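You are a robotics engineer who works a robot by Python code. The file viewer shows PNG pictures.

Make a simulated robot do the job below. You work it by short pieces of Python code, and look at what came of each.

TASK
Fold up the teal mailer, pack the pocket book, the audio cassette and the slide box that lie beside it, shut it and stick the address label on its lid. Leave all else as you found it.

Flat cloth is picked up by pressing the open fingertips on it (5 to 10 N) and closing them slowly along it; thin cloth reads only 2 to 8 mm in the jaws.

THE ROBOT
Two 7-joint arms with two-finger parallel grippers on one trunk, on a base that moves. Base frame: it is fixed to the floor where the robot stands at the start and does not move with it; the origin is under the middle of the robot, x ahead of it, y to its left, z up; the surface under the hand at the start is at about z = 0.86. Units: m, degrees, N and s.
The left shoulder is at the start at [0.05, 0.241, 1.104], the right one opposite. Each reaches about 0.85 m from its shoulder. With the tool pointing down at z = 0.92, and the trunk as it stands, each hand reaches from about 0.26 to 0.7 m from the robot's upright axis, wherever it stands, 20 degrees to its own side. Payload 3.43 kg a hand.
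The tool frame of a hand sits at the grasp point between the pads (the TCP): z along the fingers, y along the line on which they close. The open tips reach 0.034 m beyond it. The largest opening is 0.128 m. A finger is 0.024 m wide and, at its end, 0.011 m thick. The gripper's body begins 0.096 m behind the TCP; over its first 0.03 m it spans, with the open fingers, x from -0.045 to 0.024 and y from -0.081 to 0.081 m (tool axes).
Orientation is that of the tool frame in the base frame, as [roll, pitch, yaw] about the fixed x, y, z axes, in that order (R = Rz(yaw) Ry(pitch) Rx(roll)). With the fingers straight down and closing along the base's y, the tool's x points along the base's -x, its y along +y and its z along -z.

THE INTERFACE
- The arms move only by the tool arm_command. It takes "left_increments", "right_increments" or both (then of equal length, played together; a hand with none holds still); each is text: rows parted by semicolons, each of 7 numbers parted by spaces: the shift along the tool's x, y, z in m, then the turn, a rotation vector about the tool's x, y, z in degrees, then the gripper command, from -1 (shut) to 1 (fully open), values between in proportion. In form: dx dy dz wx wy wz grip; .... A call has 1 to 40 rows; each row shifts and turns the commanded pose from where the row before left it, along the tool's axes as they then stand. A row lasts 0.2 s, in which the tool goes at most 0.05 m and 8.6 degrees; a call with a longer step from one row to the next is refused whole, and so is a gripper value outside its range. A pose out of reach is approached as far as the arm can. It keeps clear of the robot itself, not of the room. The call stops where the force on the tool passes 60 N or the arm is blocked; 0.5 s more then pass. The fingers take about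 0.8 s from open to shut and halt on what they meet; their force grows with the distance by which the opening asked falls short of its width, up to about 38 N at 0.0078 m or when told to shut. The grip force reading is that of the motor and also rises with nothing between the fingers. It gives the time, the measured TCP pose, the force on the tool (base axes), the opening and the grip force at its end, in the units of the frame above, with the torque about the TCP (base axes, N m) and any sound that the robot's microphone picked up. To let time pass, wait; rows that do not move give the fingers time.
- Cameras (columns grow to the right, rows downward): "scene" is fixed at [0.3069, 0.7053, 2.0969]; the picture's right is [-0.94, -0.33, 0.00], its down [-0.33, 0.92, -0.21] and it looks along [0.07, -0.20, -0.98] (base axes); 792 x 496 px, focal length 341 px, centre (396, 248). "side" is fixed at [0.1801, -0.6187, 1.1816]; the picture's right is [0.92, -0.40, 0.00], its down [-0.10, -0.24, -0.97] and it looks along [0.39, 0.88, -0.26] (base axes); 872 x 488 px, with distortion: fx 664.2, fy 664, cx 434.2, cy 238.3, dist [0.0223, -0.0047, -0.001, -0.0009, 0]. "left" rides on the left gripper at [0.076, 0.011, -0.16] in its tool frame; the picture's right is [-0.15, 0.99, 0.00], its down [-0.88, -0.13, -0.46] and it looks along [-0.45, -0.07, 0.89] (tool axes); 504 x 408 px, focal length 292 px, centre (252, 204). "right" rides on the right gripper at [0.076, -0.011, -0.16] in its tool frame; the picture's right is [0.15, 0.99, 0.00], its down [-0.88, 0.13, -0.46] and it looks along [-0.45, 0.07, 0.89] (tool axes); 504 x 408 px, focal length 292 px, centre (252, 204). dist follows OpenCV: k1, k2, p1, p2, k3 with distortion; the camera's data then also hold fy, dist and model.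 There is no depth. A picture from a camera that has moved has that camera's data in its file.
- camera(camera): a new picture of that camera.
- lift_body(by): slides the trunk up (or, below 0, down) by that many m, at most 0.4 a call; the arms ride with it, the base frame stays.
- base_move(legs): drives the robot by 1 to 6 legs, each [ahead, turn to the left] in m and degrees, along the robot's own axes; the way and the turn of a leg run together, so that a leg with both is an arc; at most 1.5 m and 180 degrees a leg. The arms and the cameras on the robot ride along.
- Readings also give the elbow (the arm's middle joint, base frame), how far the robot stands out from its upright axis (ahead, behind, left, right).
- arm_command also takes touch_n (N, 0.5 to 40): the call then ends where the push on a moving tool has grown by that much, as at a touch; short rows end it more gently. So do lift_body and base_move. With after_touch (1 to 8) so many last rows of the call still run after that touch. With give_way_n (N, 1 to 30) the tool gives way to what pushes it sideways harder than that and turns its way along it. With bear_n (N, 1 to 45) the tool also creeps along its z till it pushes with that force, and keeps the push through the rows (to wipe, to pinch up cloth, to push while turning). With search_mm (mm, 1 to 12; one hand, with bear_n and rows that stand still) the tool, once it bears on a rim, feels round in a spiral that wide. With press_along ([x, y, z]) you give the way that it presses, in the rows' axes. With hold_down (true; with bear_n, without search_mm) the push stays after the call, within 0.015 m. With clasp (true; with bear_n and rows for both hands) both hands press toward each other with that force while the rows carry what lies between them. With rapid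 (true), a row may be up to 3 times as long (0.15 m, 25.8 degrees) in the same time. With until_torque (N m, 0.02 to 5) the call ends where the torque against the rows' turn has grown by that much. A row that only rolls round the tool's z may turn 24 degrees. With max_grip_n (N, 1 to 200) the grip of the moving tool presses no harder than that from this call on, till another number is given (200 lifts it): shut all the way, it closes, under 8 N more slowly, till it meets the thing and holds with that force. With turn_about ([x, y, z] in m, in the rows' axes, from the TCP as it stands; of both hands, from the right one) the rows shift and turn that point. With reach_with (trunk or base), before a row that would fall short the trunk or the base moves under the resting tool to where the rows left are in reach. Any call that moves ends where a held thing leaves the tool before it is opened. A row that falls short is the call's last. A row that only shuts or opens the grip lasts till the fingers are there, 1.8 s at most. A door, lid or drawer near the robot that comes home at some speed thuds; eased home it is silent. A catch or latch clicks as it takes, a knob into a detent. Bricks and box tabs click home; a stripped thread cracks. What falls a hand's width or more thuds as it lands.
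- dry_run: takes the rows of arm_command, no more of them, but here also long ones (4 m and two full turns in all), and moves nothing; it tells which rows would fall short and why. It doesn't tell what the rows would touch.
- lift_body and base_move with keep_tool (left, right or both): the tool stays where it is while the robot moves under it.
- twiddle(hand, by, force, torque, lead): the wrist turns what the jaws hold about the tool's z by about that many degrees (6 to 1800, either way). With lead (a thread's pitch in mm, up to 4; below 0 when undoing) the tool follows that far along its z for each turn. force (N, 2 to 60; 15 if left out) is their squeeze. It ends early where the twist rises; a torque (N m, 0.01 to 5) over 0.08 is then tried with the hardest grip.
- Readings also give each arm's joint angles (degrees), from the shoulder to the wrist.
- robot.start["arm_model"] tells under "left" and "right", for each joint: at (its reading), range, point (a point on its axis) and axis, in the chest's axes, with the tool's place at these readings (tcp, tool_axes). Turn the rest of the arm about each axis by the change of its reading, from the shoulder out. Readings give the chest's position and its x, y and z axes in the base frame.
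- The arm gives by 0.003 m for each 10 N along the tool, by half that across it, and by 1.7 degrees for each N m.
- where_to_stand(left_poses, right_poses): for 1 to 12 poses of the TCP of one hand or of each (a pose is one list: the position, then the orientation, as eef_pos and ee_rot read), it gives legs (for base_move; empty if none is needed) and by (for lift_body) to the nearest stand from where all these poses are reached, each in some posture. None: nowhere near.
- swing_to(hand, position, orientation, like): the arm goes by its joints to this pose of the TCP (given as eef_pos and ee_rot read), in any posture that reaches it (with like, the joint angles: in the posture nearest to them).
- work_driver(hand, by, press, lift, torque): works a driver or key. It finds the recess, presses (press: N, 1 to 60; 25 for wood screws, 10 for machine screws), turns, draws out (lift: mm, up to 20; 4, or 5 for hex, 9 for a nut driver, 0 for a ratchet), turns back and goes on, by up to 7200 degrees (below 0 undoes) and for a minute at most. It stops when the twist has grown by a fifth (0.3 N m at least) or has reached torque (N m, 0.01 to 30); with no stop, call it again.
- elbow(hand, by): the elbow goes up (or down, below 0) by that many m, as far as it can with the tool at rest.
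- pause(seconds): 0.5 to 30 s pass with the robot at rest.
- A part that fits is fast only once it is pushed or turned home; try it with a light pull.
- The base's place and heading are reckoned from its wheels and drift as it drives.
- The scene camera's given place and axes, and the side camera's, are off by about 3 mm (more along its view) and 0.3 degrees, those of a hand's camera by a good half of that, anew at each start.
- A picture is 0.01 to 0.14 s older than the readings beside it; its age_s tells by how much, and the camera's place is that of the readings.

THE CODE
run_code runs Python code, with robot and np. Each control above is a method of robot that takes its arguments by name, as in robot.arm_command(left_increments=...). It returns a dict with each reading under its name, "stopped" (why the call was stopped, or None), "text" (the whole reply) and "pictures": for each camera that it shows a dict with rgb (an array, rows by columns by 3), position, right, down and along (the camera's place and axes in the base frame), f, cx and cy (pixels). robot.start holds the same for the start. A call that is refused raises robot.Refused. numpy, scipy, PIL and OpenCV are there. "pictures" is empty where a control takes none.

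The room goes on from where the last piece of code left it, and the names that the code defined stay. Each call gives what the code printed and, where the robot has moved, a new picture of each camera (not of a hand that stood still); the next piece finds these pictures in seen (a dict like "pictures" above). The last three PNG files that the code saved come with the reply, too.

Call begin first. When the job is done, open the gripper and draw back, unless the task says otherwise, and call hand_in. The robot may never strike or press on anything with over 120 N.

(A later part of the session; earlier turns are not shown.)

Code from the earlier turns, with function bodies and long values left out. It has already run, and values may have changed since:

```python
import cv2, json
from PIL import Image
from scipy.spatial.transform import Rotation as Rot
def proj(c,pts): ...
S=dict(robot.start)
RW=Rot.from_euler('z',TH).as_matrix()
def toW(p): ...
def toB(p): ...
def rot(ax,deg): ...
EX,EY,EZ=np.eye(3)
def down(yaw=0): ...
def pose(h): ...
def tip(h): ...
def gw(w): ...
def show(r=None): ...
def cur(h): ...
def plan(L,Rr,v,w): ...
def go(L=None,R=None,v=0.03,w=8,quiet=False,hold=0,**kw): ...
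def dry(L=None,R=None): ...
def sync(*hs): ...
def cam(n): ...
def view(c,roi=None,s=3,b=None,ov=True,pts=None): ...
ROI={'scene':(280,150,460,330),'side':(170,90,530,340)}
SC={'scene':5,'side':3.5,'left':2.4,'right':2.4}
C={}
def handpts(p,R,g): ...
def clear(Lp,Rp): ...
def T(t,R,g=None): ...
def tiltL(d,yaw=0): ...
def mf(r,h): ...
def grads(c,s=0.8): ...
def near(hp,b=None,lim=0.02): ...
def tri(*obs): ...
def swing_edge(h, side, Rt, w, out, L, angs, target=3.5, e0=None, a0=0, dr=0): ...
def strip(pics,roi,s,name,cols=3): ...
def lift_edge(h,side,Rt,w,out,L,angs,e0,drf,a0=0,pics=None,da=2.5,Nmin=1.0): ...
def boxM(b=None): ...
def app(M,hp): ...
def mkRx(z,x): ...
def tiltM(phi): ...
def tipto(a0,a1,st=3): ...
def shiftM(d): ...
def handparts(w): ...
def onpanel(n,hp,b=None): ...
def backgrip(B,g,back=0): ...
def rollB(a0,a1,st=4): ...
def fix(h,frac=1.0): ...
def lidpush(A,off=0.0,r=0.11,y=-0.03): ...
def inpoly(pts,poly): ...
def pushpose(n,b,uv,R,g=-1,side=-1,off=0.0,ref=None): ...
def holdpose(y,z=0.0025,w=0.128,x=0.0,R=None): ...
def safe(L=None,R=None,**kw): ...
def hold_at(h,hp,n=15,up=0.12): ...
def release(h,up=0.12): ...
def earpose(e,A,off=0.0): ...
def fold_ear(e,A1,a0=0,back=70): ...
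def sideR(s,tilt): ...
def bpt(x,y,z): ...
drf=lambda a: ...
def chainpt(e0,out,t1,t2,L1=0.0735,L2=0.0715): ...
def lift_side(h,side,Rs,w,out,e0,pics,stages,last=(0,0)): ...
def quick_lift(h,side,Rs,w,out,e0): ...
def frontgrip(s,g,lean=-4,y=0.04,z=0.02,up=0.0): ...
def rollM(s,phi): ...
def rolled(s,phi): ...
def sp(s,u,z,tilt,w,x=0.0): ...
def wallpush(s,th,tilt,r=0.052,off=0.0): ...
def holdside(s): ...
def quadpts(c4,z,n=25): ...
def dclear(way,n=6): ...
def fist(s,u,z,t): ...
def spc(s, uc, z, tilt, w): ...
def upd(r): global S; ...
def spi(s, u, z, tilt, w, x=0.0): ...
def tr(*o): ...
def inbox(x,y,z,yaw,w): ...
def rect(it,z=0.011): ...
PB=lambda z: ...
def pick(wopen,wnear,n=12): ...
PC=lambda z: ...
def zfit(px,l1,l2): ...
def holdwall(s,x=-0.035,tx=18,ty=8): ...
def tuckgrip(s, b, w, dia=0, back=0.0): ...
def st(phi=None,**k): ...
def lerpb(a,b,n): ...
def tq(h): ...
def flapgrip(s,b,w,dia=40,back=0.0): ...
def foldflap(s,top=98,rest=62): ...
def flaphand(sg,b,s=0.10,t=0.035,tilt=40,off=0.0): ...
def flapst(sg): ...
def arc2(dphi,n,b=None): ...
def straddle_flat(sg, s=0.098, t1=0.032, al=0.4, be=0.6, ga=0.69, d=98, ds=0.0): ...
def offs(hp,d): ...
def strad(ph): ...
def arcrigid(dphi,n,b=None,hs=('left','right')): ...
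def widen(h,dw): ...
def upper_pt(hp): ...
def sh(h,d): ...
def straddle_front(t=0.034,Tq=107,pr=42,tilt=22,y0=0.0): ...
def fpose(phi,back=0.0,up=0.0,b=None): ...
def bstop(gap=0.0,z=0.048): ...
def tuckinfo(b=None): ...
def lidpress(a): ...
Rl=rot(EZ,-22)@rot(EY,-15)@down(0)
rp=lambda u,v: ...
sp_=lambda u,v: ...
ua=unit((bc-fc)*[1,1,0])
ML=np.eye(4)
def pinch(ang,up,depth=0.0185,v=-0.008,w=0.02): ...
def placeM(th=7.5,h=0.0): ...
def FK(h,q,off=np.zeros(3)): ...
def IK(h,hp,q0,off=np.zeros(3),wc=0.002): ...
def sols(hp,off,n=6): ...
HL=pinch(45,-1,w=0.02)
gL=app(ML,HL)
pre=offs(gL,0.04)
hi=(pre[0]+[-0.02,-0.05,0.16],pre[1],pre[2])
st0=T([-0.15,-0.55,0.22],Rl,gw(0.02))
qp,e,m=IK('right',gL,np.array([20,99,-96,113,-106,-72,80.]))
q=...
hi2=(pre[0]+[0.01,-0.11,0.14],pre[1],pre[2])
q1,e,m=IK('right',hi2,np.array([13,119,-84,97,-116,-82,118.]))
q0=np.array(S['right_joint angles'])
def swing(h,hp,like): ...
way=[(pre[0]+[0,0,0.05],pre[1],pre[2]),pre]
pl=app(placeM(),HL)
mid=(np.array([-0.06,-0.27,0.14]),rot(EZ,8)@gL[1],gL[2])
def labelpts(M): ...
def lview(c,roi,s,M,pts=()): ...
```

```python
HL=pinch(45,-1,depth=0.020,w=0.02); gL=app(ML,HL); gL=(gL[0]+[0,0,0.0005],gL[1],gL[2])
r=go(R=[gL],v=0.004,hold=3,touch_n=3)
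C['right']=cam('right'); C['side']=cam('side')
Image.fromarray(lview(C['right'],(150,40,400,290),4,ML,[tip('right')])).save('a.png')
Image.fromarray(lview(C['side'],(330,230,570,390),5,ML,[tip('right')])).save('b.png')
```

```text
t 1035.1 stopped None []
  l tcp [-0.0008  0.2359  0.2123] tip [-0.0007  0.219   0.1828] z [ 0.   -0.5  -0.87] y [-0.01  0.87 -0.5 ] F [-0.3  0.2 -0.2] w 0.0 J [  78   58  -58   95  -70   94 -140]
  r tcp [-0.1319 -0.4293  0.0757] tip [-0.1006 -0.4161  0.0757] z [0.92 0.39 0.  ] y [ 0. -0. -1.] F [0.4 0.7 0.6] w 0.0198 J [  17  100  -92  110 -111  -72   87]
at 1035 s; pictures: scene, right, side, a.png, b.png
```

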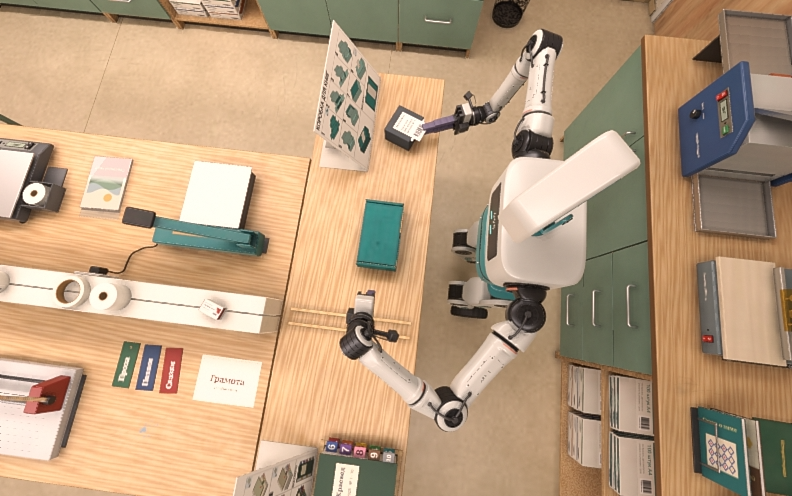

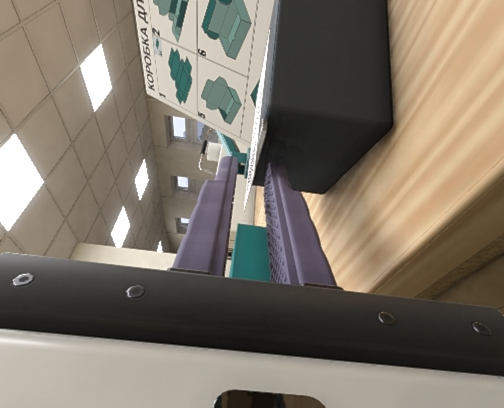

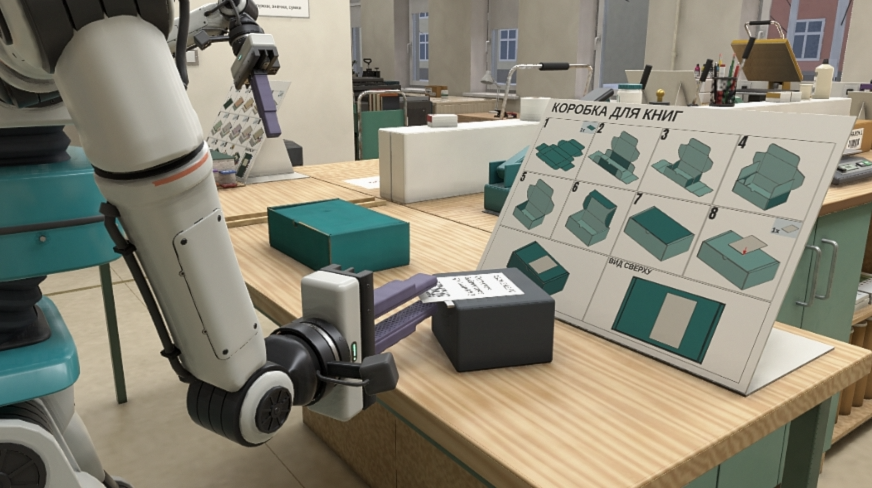

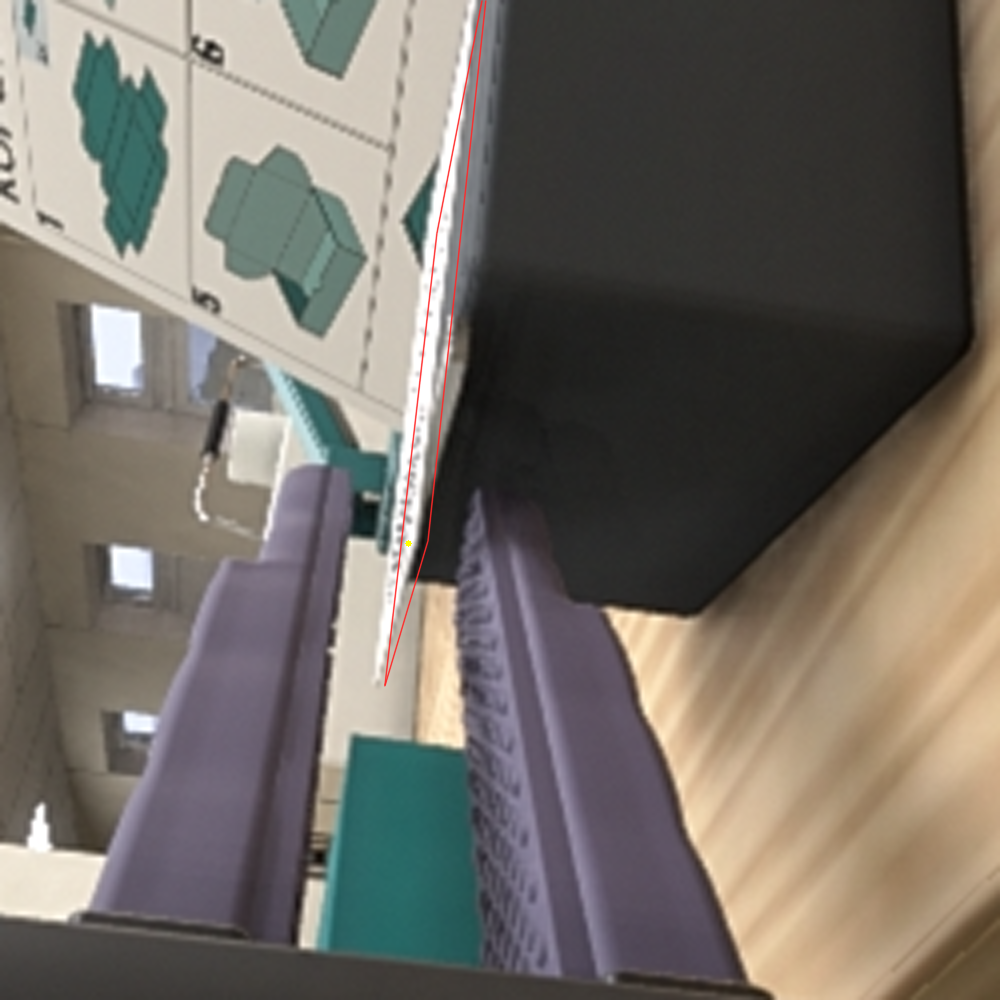

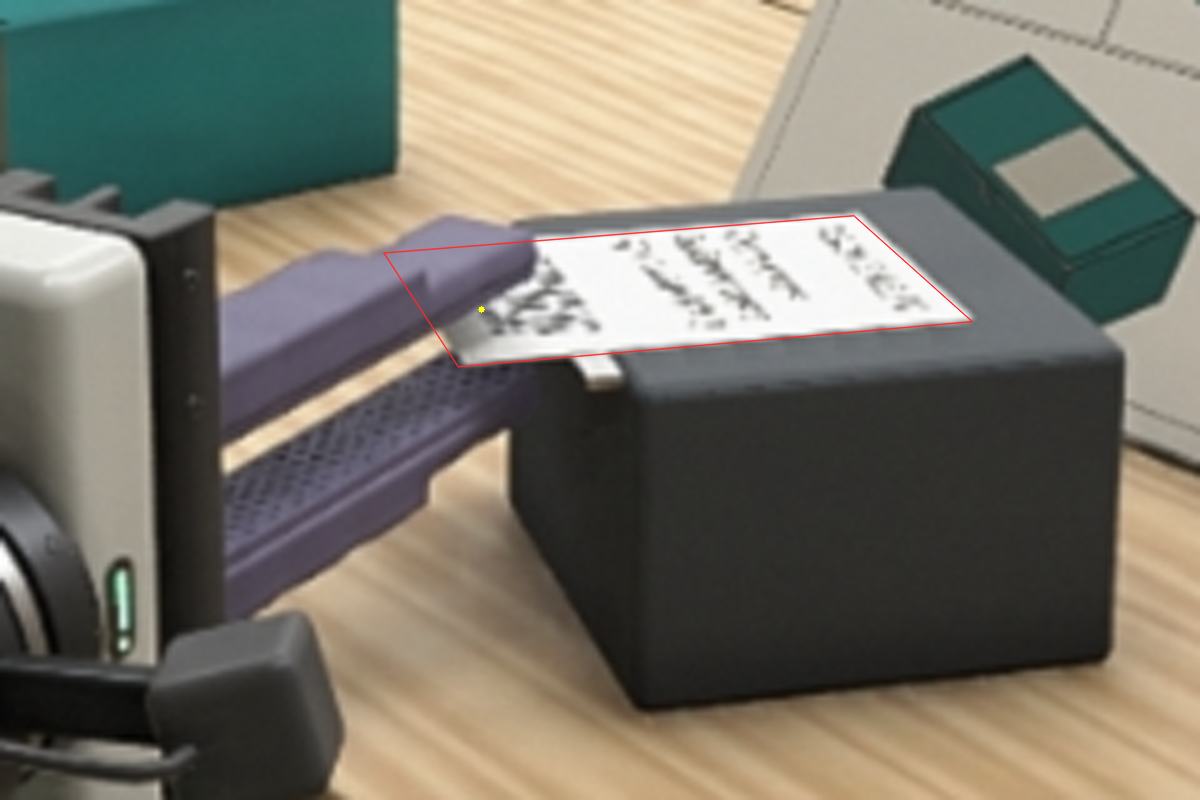

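```python
p,R,g=cur('right')
r=go(R=[(p,R,gw(0.012))],hold=2,quiet=True)
r=go(R=[(p,R,gw(0.006))],hold=2,quiet=True)
r=go(R=[(p,R,-1)],hold=8,max_grip_n=20)
print(mf(r,'right'),S['right_gripper_width'],S['right_finger_force'])
pg,Rg=pose('right'); MG=np.eye(4); MG[:3,:3]=Rg; MG[:3,3]=pg
LH=np.linalg.inv(MG)@ML
def labelM(hp=None):
    p,R=(hp or pose('right'))[:2]; M=np.eye(4); M[:3,:3]=R; M[:3,3]=p; return M@LH
for k in range(3):
    r=go(R=[sh('right',-0.004*ua+[0,0,0.0007])],v=0.001,hold=3,quiet=True,touch_n=8)
    print(k,r['stopped'],mf(r,'right'),S['right_gripper_width'])
    if r['stopped']: break
C['right']=cam('right'); C['side']=cam('side')
Image.fromarray(lview(C['right'],(150,40,400,290),4,labelM(),[tip('right')])).save('a.png')
Image.fromarray(lview(C['side'],(330,230,570,390),5,labelM(),[tip('right')])).save('b.png')
```

```text
t 1039.7 stopped None []
  l tcp [-0.0008  0.2359  0.2123] tip [-0.0007  0.219   0.1828] z [ 0.   -0.5  -0.87] y [-0.01  0.87 -0.5 ] F [ 0.2 -0.2  0. ] w 0.0 J [  78   58  -58   95  -70   94 -140]
  r tcp [-0.1319 -0.4293  0.0757] tip [-0.1006 -0.4161  0.0757] z [0.92 0.39 0.  ] y [ 0. -0. -1.] F [0.9 0.5 0.2] w 0.0007 J [  17  100  -92  110 -111  -72   87]
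[0.2 0.1 0.1] 0.0007 0.7
0 None [-0.4 -0.1 -0.1] 0.0007
1 None [ 0.2 -0.1 -0.1] 0.0007
2 None [-0.2  0.  -0.1] 0.0007
at 1045 s; pictures: scene, right, side, a.png, b.png
```

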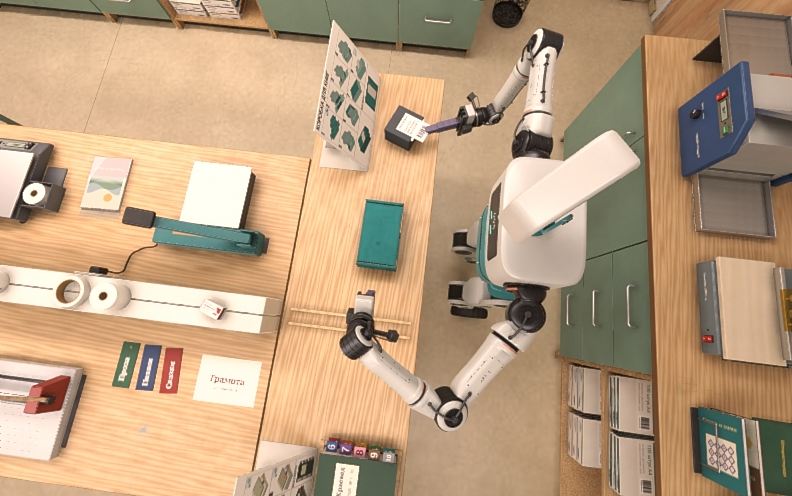

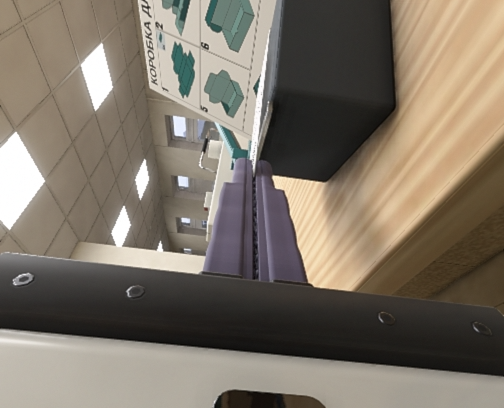

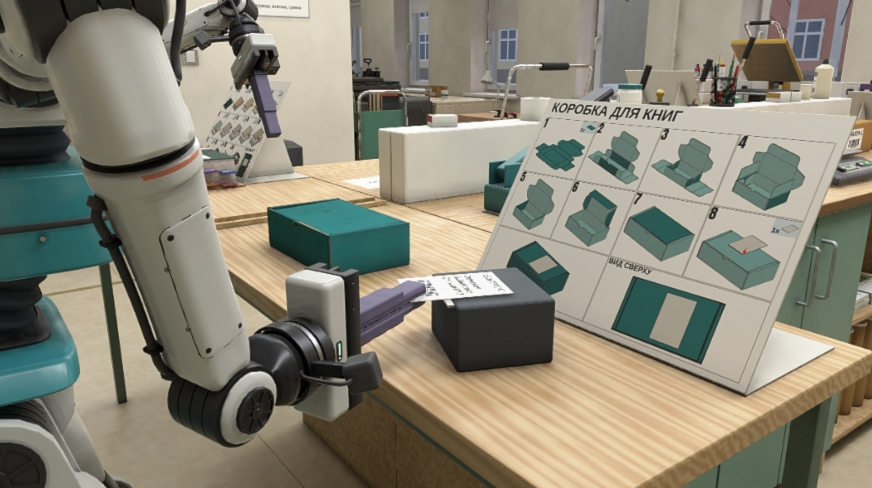

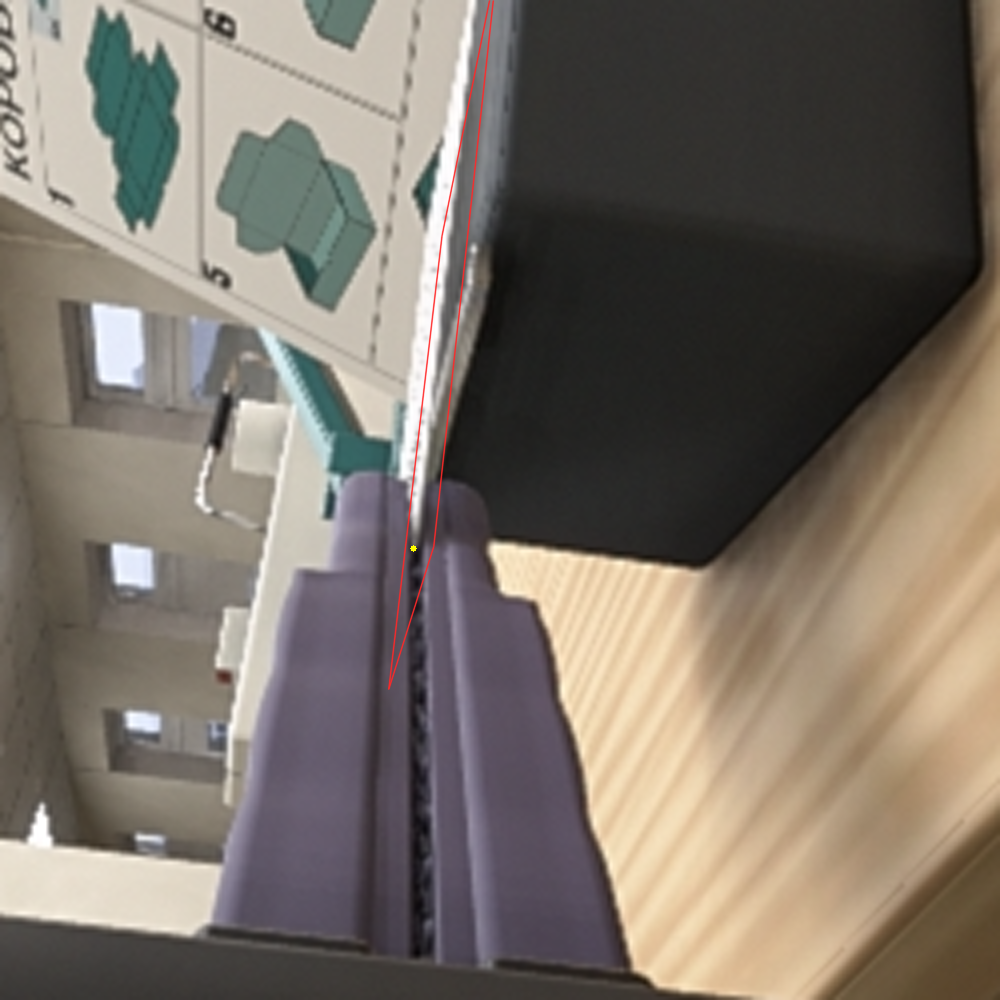

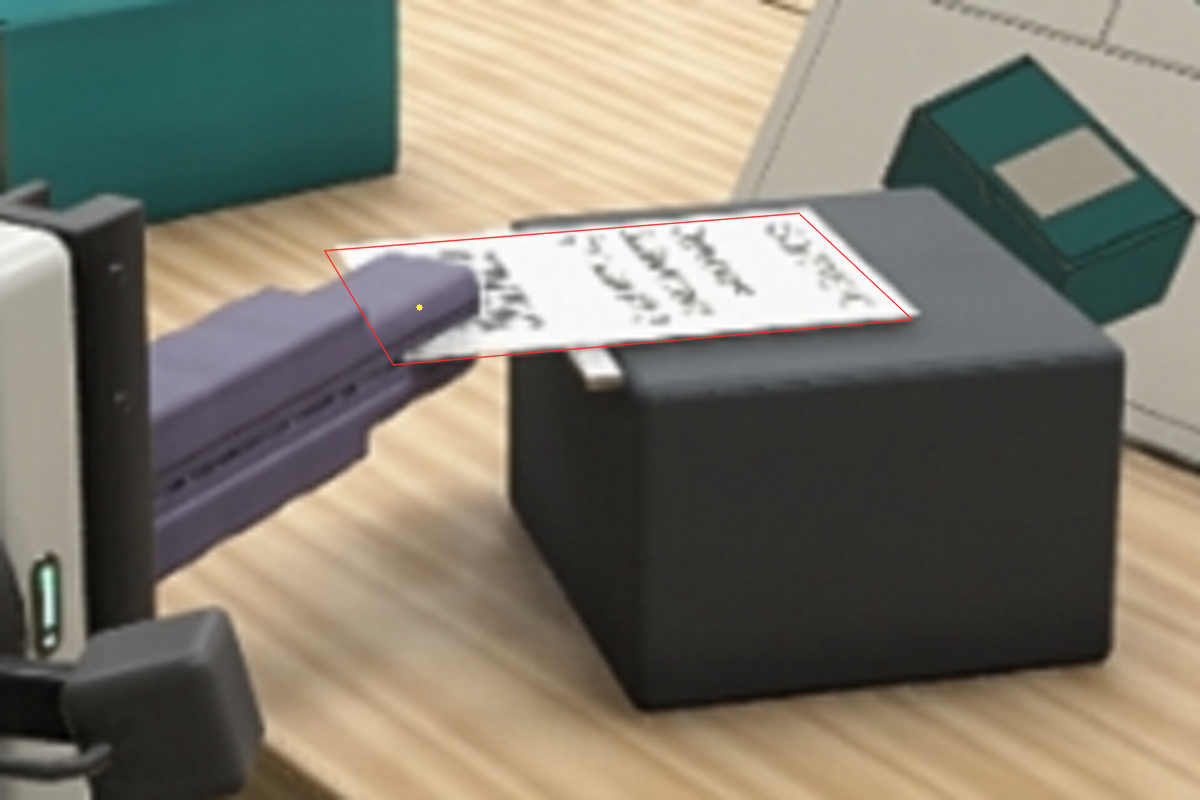

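```python
print(S['right_finger_force'],S['right_gripper_width'])
p,R,g=cur('right')
if S['right_finger_force']<5:
    r=go(R=[(p,R,-1)],hold=8,max_grip_n=35,quiet=True)
    print(S['right_finger_force'],S['right_gripper_width']); print(r['text'][:900])
C['right']=cam('right'); C['side']=cam('side')
Image.fromarray(lview(C['right'],(150,40,400,290),4,labelM(),[tip('right')])).save('a.png')
Image.fromarray(lview(C['side'],(330,230,570,390),5,labelM(),[tip('right')])).save('b.png')
```

```text
0.6 0.0007
0.7 0.0007
time: 1047.1
left_eef_pos: [0.3912, 0.6556, 1.0723]
left_ee_rot: [-150.1, -0.1, -167.7]
left_force: [0.0, -0.4, -0.7]
left_mean force: [-0.06, -0.06, 0.06]
left_torque: [0.02, -0.01, 0.03]
left_gripper_width: 0.0
left_finger_force: 27.1
left_joint angles: [78.0, 58.3, -57.8, 95.2, -70.2, 93.9, -139.7]
left_elbow: [0.1038, 0.8585, 1.1633]
right_eef_pos: [0.3876, -0.02, 0.9374]
right_ee_rot: [-90.0, -0.1, -55.2]
right_force: [0.4, 0.2, 0.7]
right_mean force: [-0.27, -0.18, -0.06]
right_torque: [0.02, -0.02, 0.01]
right_gripper_width: 0.0007
right_finger_force: 0.7
right_joint angles: [16.2, 100.8, -92.9, 111.3, -111.6, -73.7, 85.3]
right_elbow: [0.133, -0.2036, 1.2277]
right joints allow a turn about the tool's z of: [80.0, -260.0]
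trunk travel left (down, up): [-0.365, 0.036]
robot x, y, heading: [-0.017, 0.3267, 11.9]
stands out: [0.515, 0.28, 0.566, 0.601]
chest position: [-0.0169, 0.32
at 1047 s; pictures: scene, side, a.png, b.png
```

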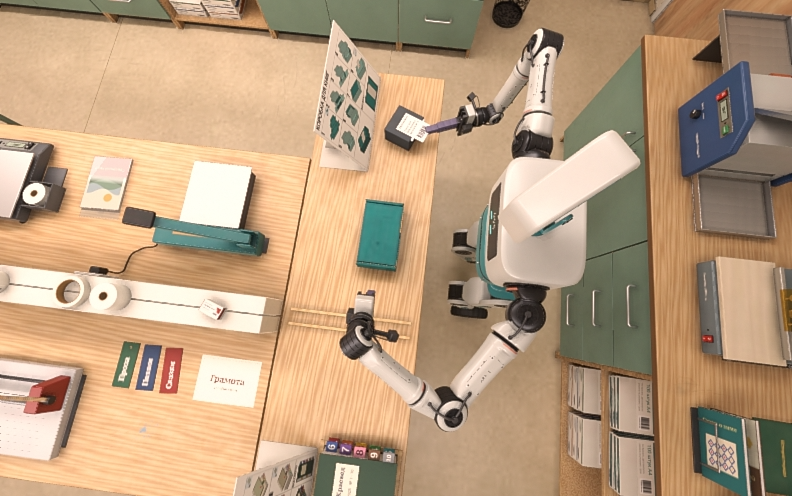

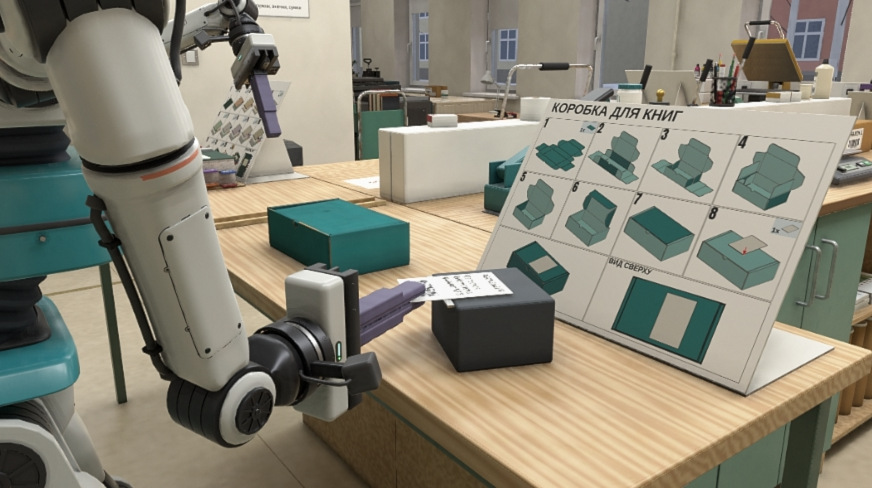

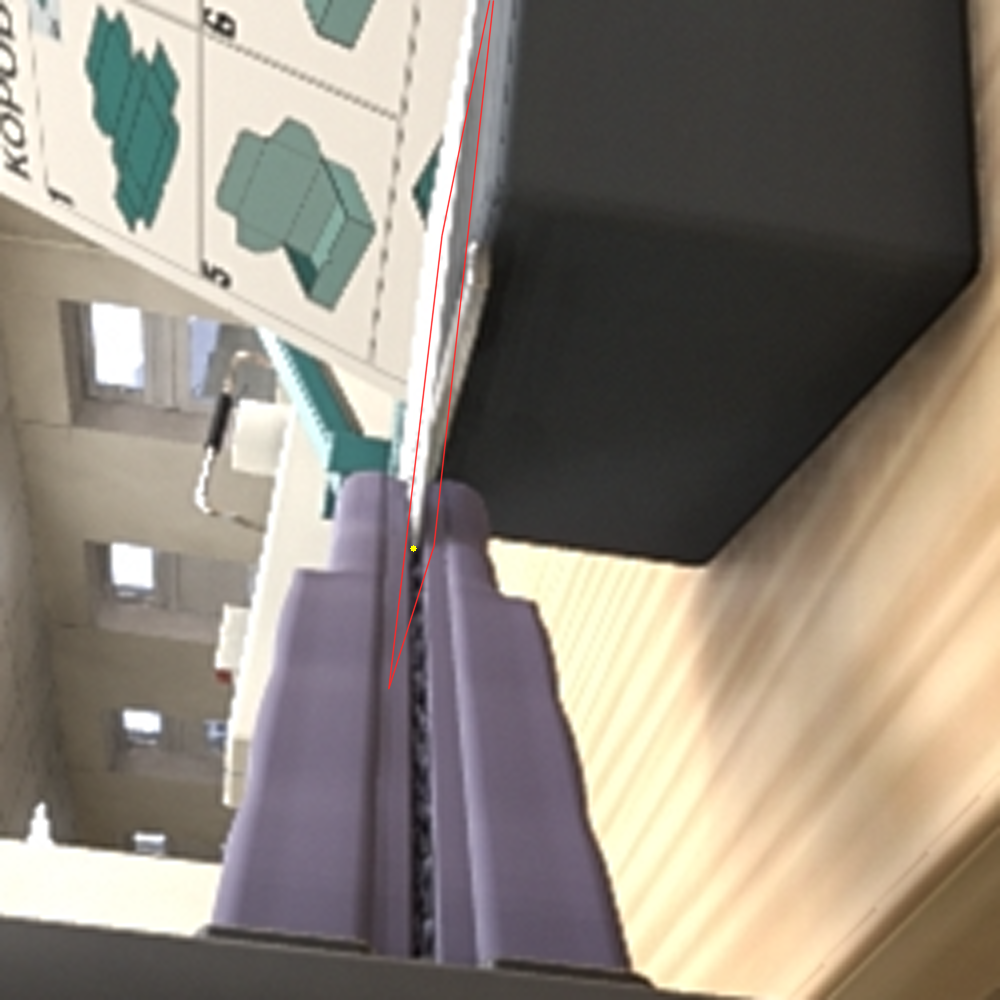

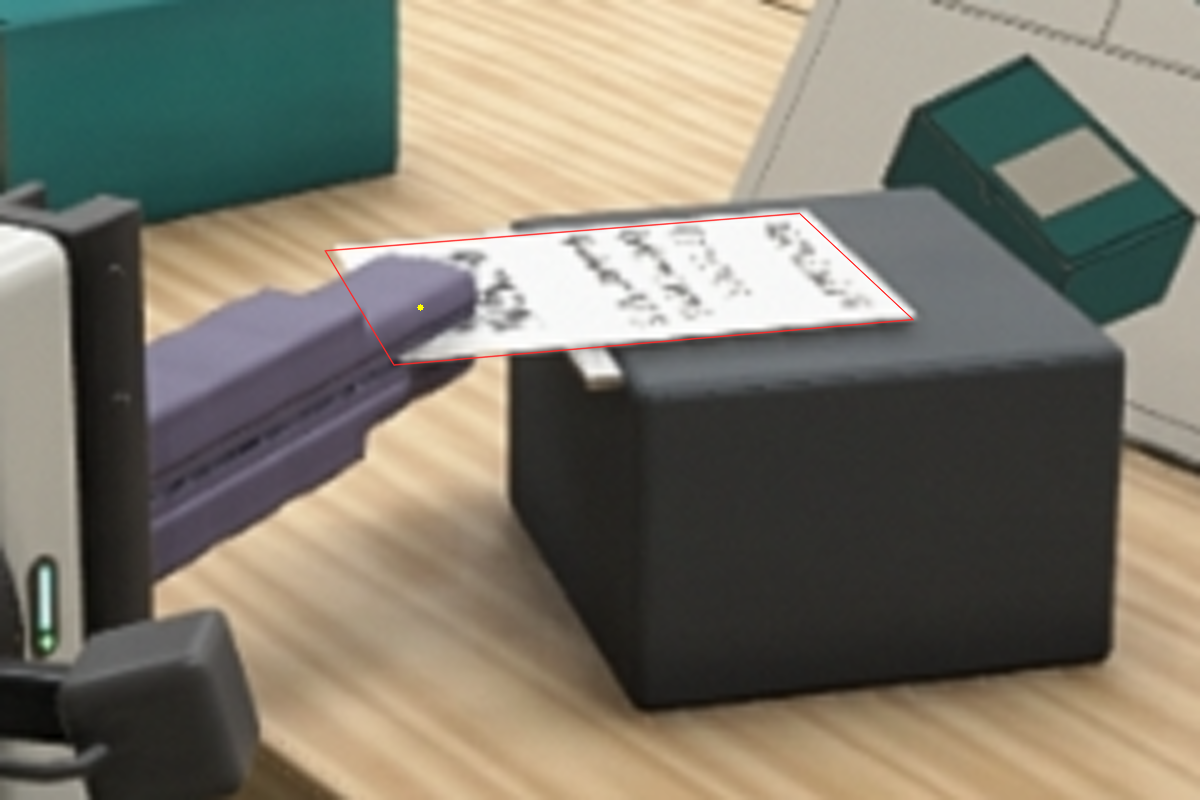

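```python
p,R,g=cur('right')
r=go(R=[(p,R,-1)],hold=8,max_grip_n=200,quiet=True)
print(S['right_finger_force'],S['right_gripper_width'])
r=go(R=[sh('right',[0,0,0.015])],v=0.002,hold=5)
print(S['right_finger_force'],S['right_gripper_width'])
C['right']=cam('right'); C['side']=cam('side')
Image.fromarray(lview(C['right'],(150,0,400,250),4,labelM(),[tip('right')])).save('a.png')
Image.fromarray(lview(C['side'],(330,220,570,380),5,labelM(),[tip('right')])).save('b.png')
```

```text
0.6 0.0007
t 1051.7 stopped None []
  l tcp [-0.0008  0.2359  0.2123] tip [-0.0007  0.219   0.1828] z [ 0.   -0.5  -0.87] y [-0.01  0.87 -0.5 ] F [ 0.3  0.1 -0.1] w 0.0 J [  78   58  -58   95  -70   94 -140]
  r tcp [-0.144  -0.4235  0.0912] tip [-0.1127 -0.4103  0.0912] z [0.92 0.39 0.  ] y [ 0. -0. -1.] F [-0.1  0.2  0.2] w 0.0007 J [  16  104  -92  114 -112  -73   86]
0.5 0.0007
at 1052 s; pictures: scene, right, side, a.png, b.png
```

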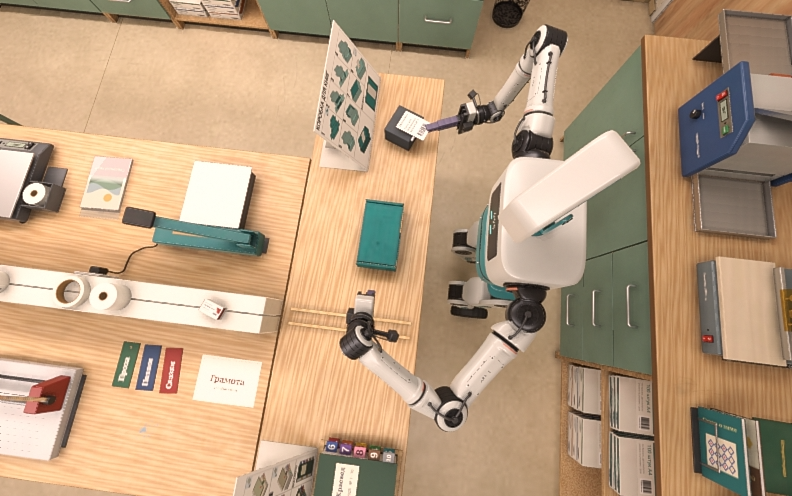

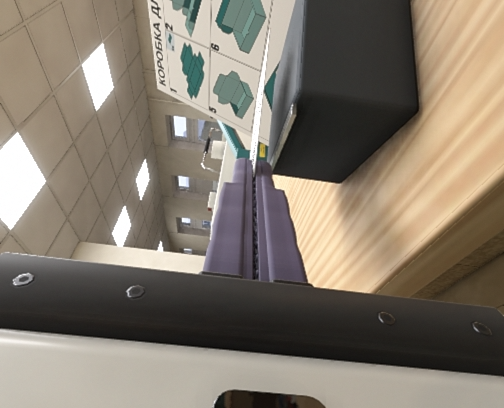

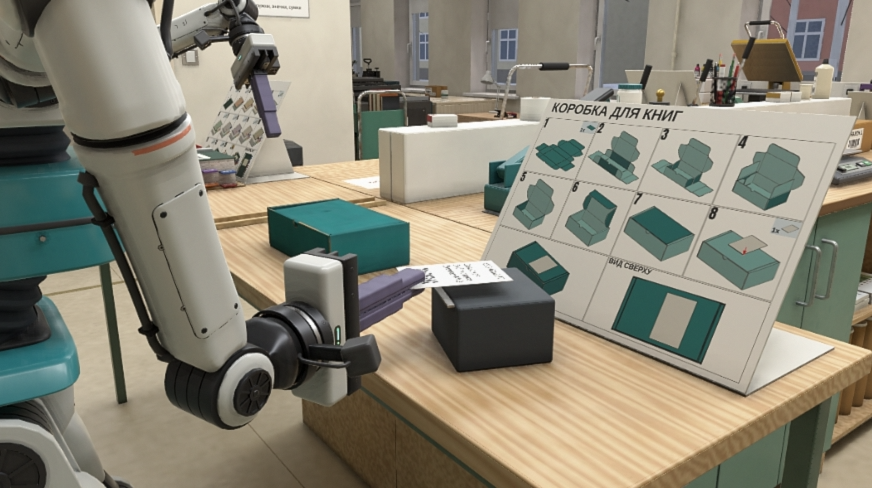

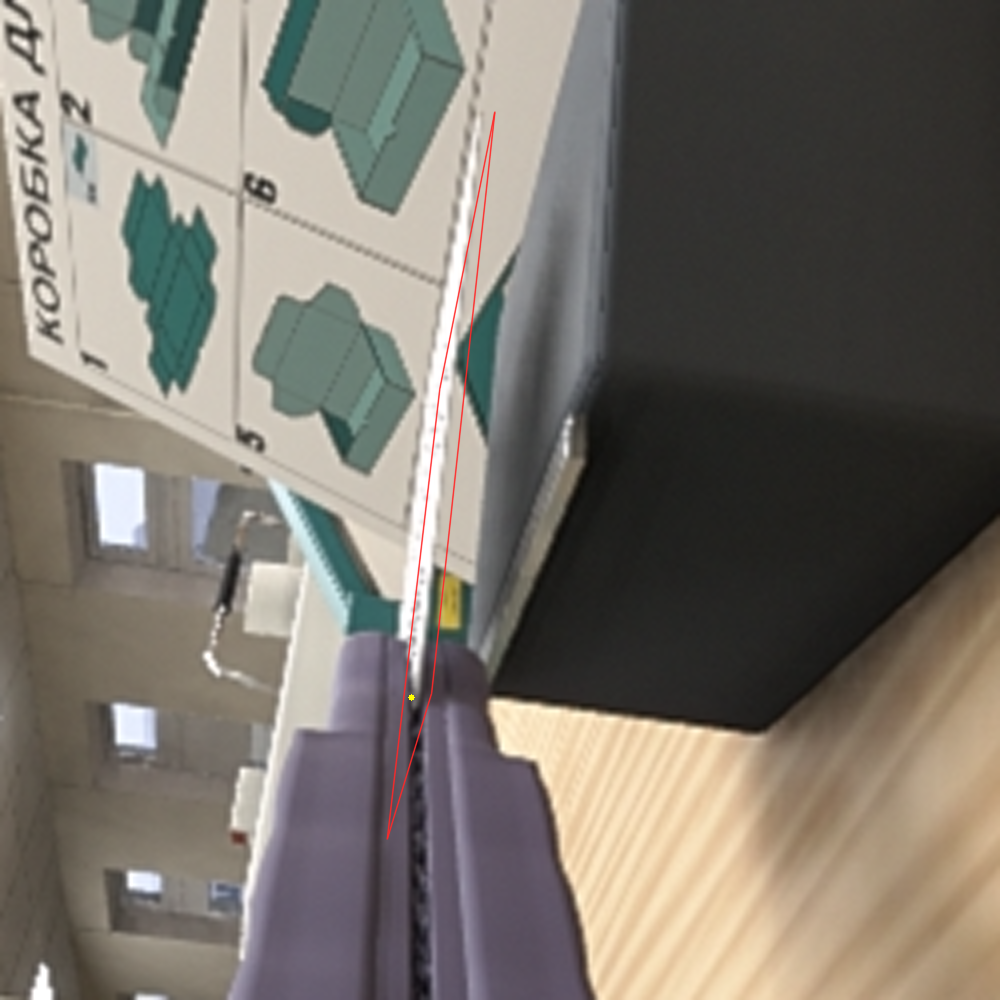

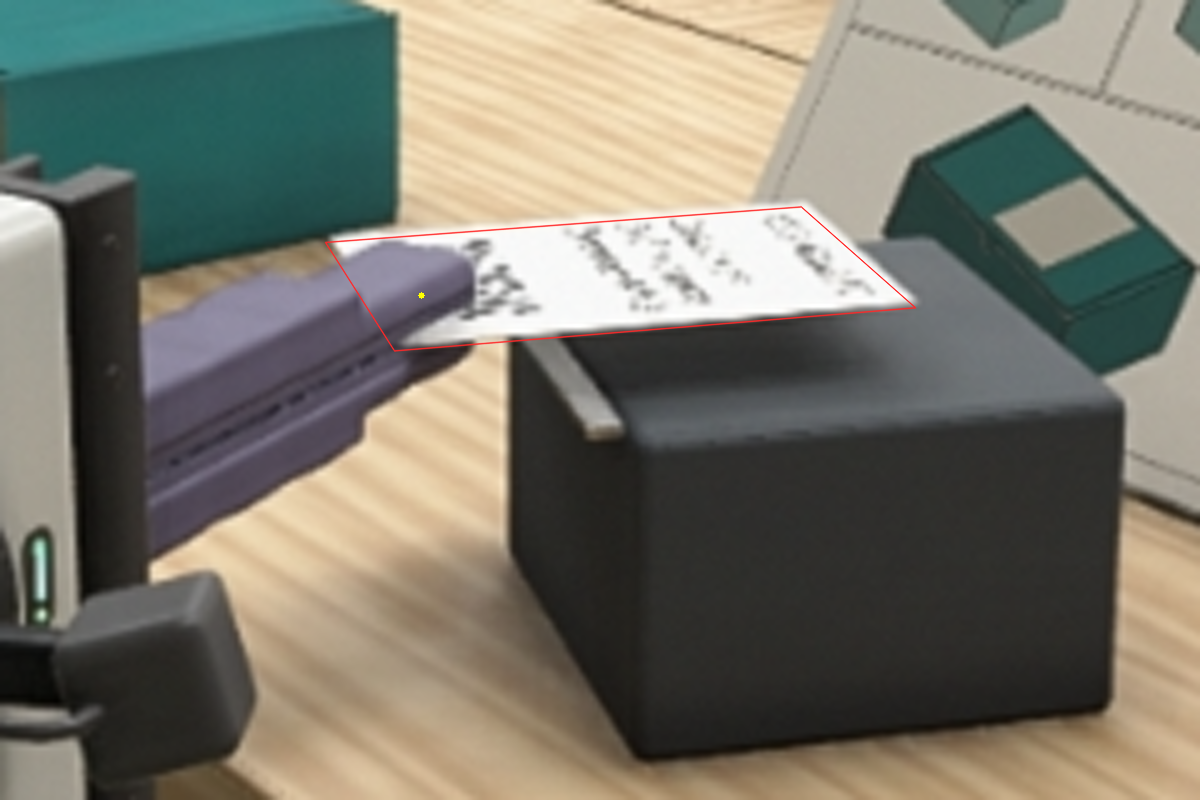

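```python
LH[1,3]=0.0
def handfor(M):
    H=M@np.linalg.inv(LH); return (H[:3,3],H[:3,:3],-1)
pl=handfor(placeM(7.5))
print(near(pl,lim=0.03))
p,R,g=cur('right')
mid=(np.array([-0.06,-0.27,0.15]),rot(EZ,10)@R,-1)
way=[(p+[0,0,0.055],R,-1),mid,(pl[0]+[0,-0.03,0.05],pl[1],-1),(pl[0]+[0,0,0.03],pl[1],-1)]
print(dclear(way))
seq=plan(None,way,0.01,5)['right']; print(set(x for q in seq for x in near(q,lim=0.015)), min(handpts(*q)[1][:,2].min() for q in seq[6:]))
r=safe(R=way,v=0.012,w=4,hold=3)
print(toW(S['right_elbow']))
for n in('scene','side','left'): C[n]=cam(n)
Image.fromarray(lview(C['scene'],ROI['scene'],SC['scene'],labelM())).save('a.png')
Image.fromarray(lview(C['side'],ROI['side'],SC['side'],labelM())).save('b.png')
Image.fromarray(lview(C['left'],(40,20,300,230),4,labelM())).save('c.png')
```

```text
['f-F 3', 'f-LID 7', 'f-T 7', 'BODY-table 14']
[0.041, 0.04, 0.089]
set() 0.04415213662284728
t 1060.7 stopped None []
  l tcp [-0.0008  0.2359  0.2123] tip [-0.0007  0.219   0.1828] z [ 0.   -0.5  -0.87] y [-0.01  0.87 -0.5 ] F [-0.2  0.4 -0.2] w 0.0 J [  78   58  -58   95  -70   94 -140]
  r tcp [-0.0625 -0.051   0.1202] tip [-0.0387 -0.0269  0.1171] z [ 0.7   0.71 -0.09] y [-0.13 -0.   -0.99] F [-0.3  0.5  0.1] w 0.0007 J [ 36  60 -81 135 -48 -30  11]
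[-0.31235211 -0.50274452  0.1939    ]
at 1061 s; pictures: scene, right, side, a.png, b.png, c.png
```

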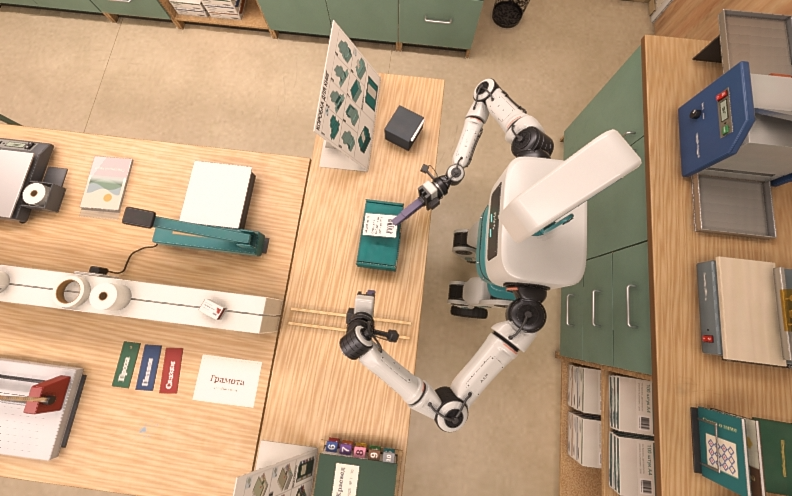

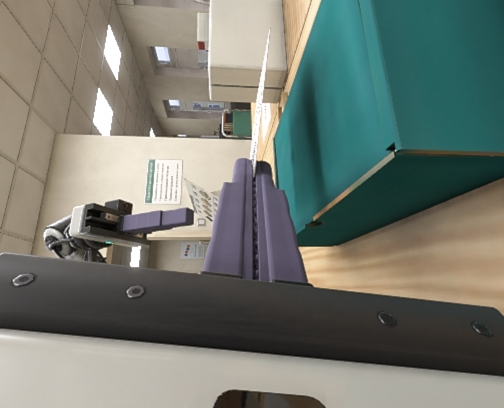

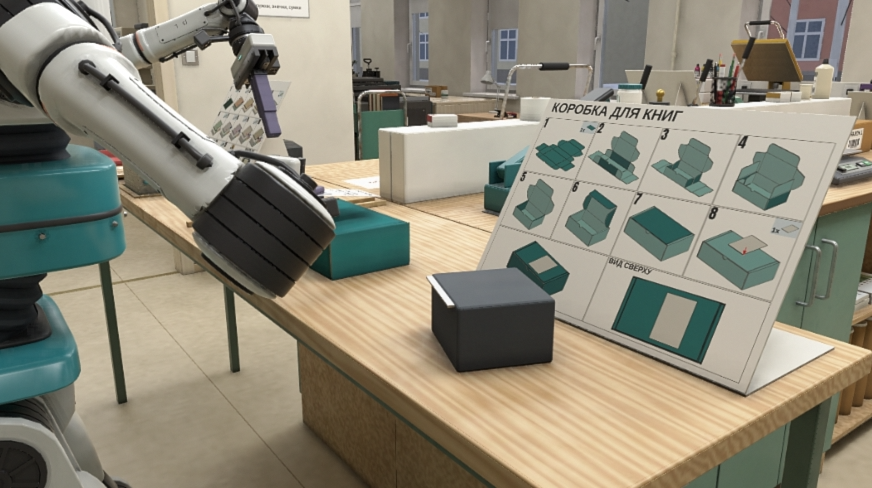

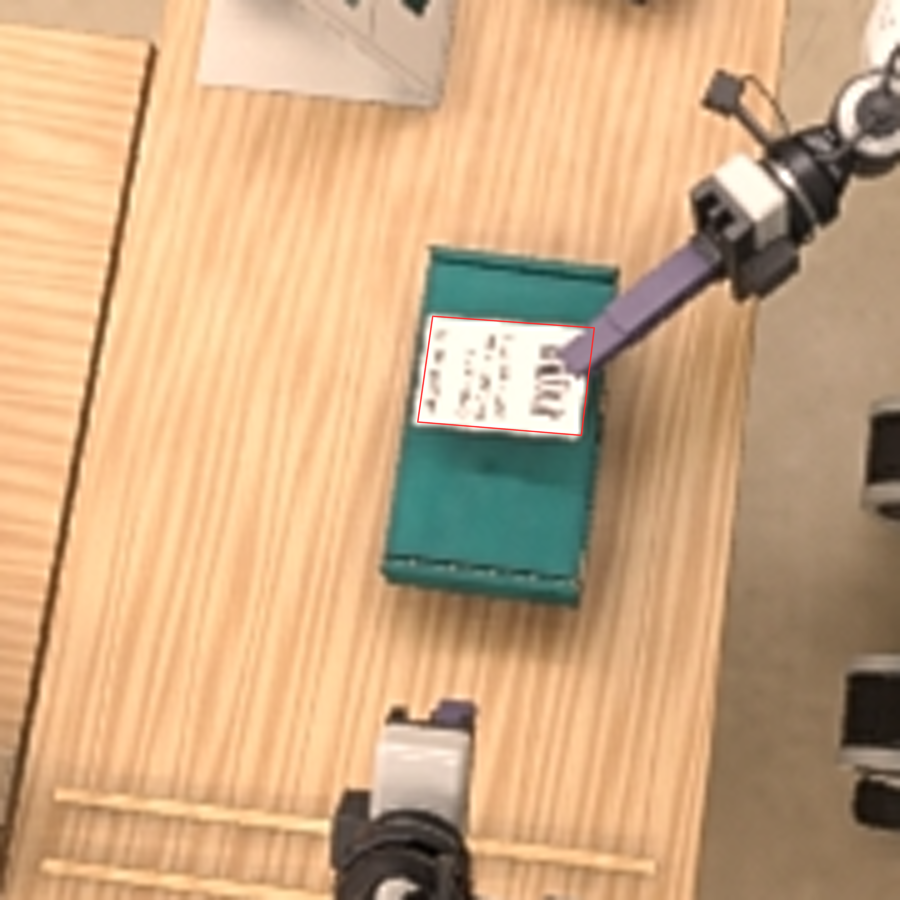

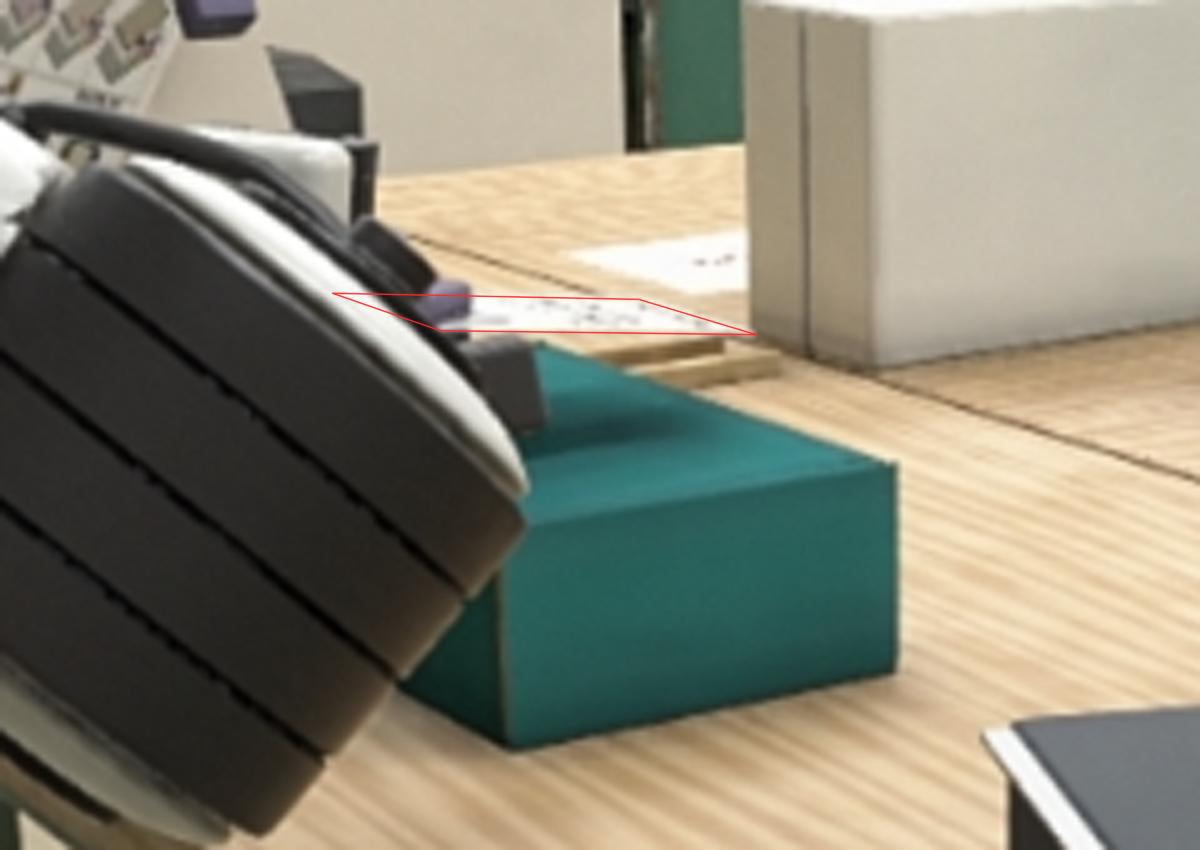

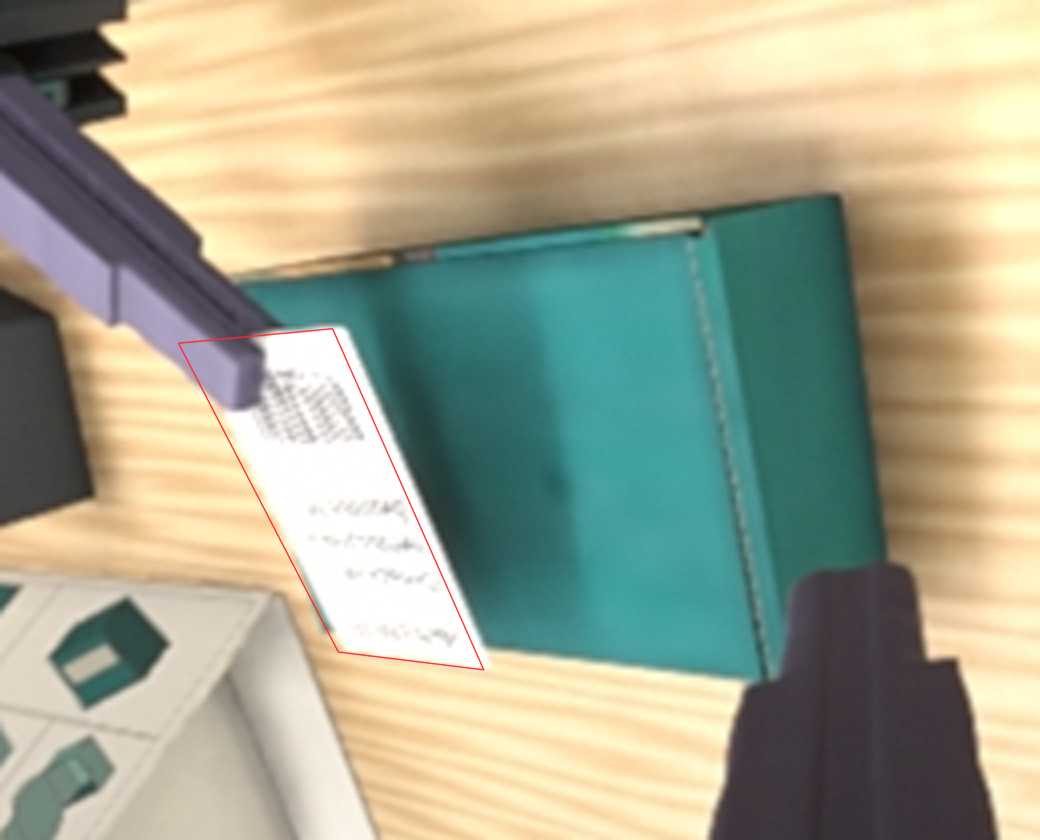

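```python
RP=tiltL(12)
Lw=[T([0.03,0.08,0.17],tiltL(20),-1),T([0.075,-0.01,0.125],RP,-1)]
Rw=[(pl[0]+[0,0,0.02],pl[1],-1),(pl[0]+[0,0,0.008],pl[1],-1)]
print(clear(Lw[-1],Rw[-1]))
fix('right',0.8)
r=safe(Lw,Rw,v=0.015,w=4,hold=4)
print(toW(S['left_elbow']),toW(S['right_elbow']))
for n in('scene','side','left','right'): C[n]=cam(n)
def both(c,roi,s):
    im=view(c,roi,s,ov=True); x0,y0=(roi or (0,0))[:2]
    cv2.polylines(im,[np.round((proj(c,labelpts(labelM()))-[x0,y0])*s*16).astype(np.int32)],True,(40,40,255),1,cv2.LINE_AA,4); return im
Image.fromarray(both(C['left'],None,2.5)).save('a.png')
Image.fromarray(both(C['right'],(150,0,450,280),3.5)).save('b.png')
Image.fromarray(both(C['side'],ROI['side'],SC['side'])).save('c.png')
```

```text
0.096
fix right [-0.0005 -0.0001  0.002 ]
t 1065.2 stopped None []
  l tcp [ 0.0743 -0.0028  0.1582] tip [ 0.0744 -0.0098  0.1249] z [ 0.   -0.2  -0.98] y [-0.    0.98 -0.2 ] F [-1.   0.8 -0.2] w 0.0 J [  88   10  -74   66  -92   93 -124]
  r tcp [-0.0639 -0.0494  0.0968] tip [-0.0401 -0.0253  0.0937] z [ 0.7   0.71 -0.09] y [-0.13 -0.   -0.99] F [ 0.1 -0.4 -0.6] w 0.0007 J [ 32  58 -79 131 -56 -29  16]
[-0.10874305  0.27287186  0.329     ] [-0.32409461 -0.49738602  0.1827    ]
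at 1065 s; pictures: scene, right, left, side, a.png, b.png, c.png
```

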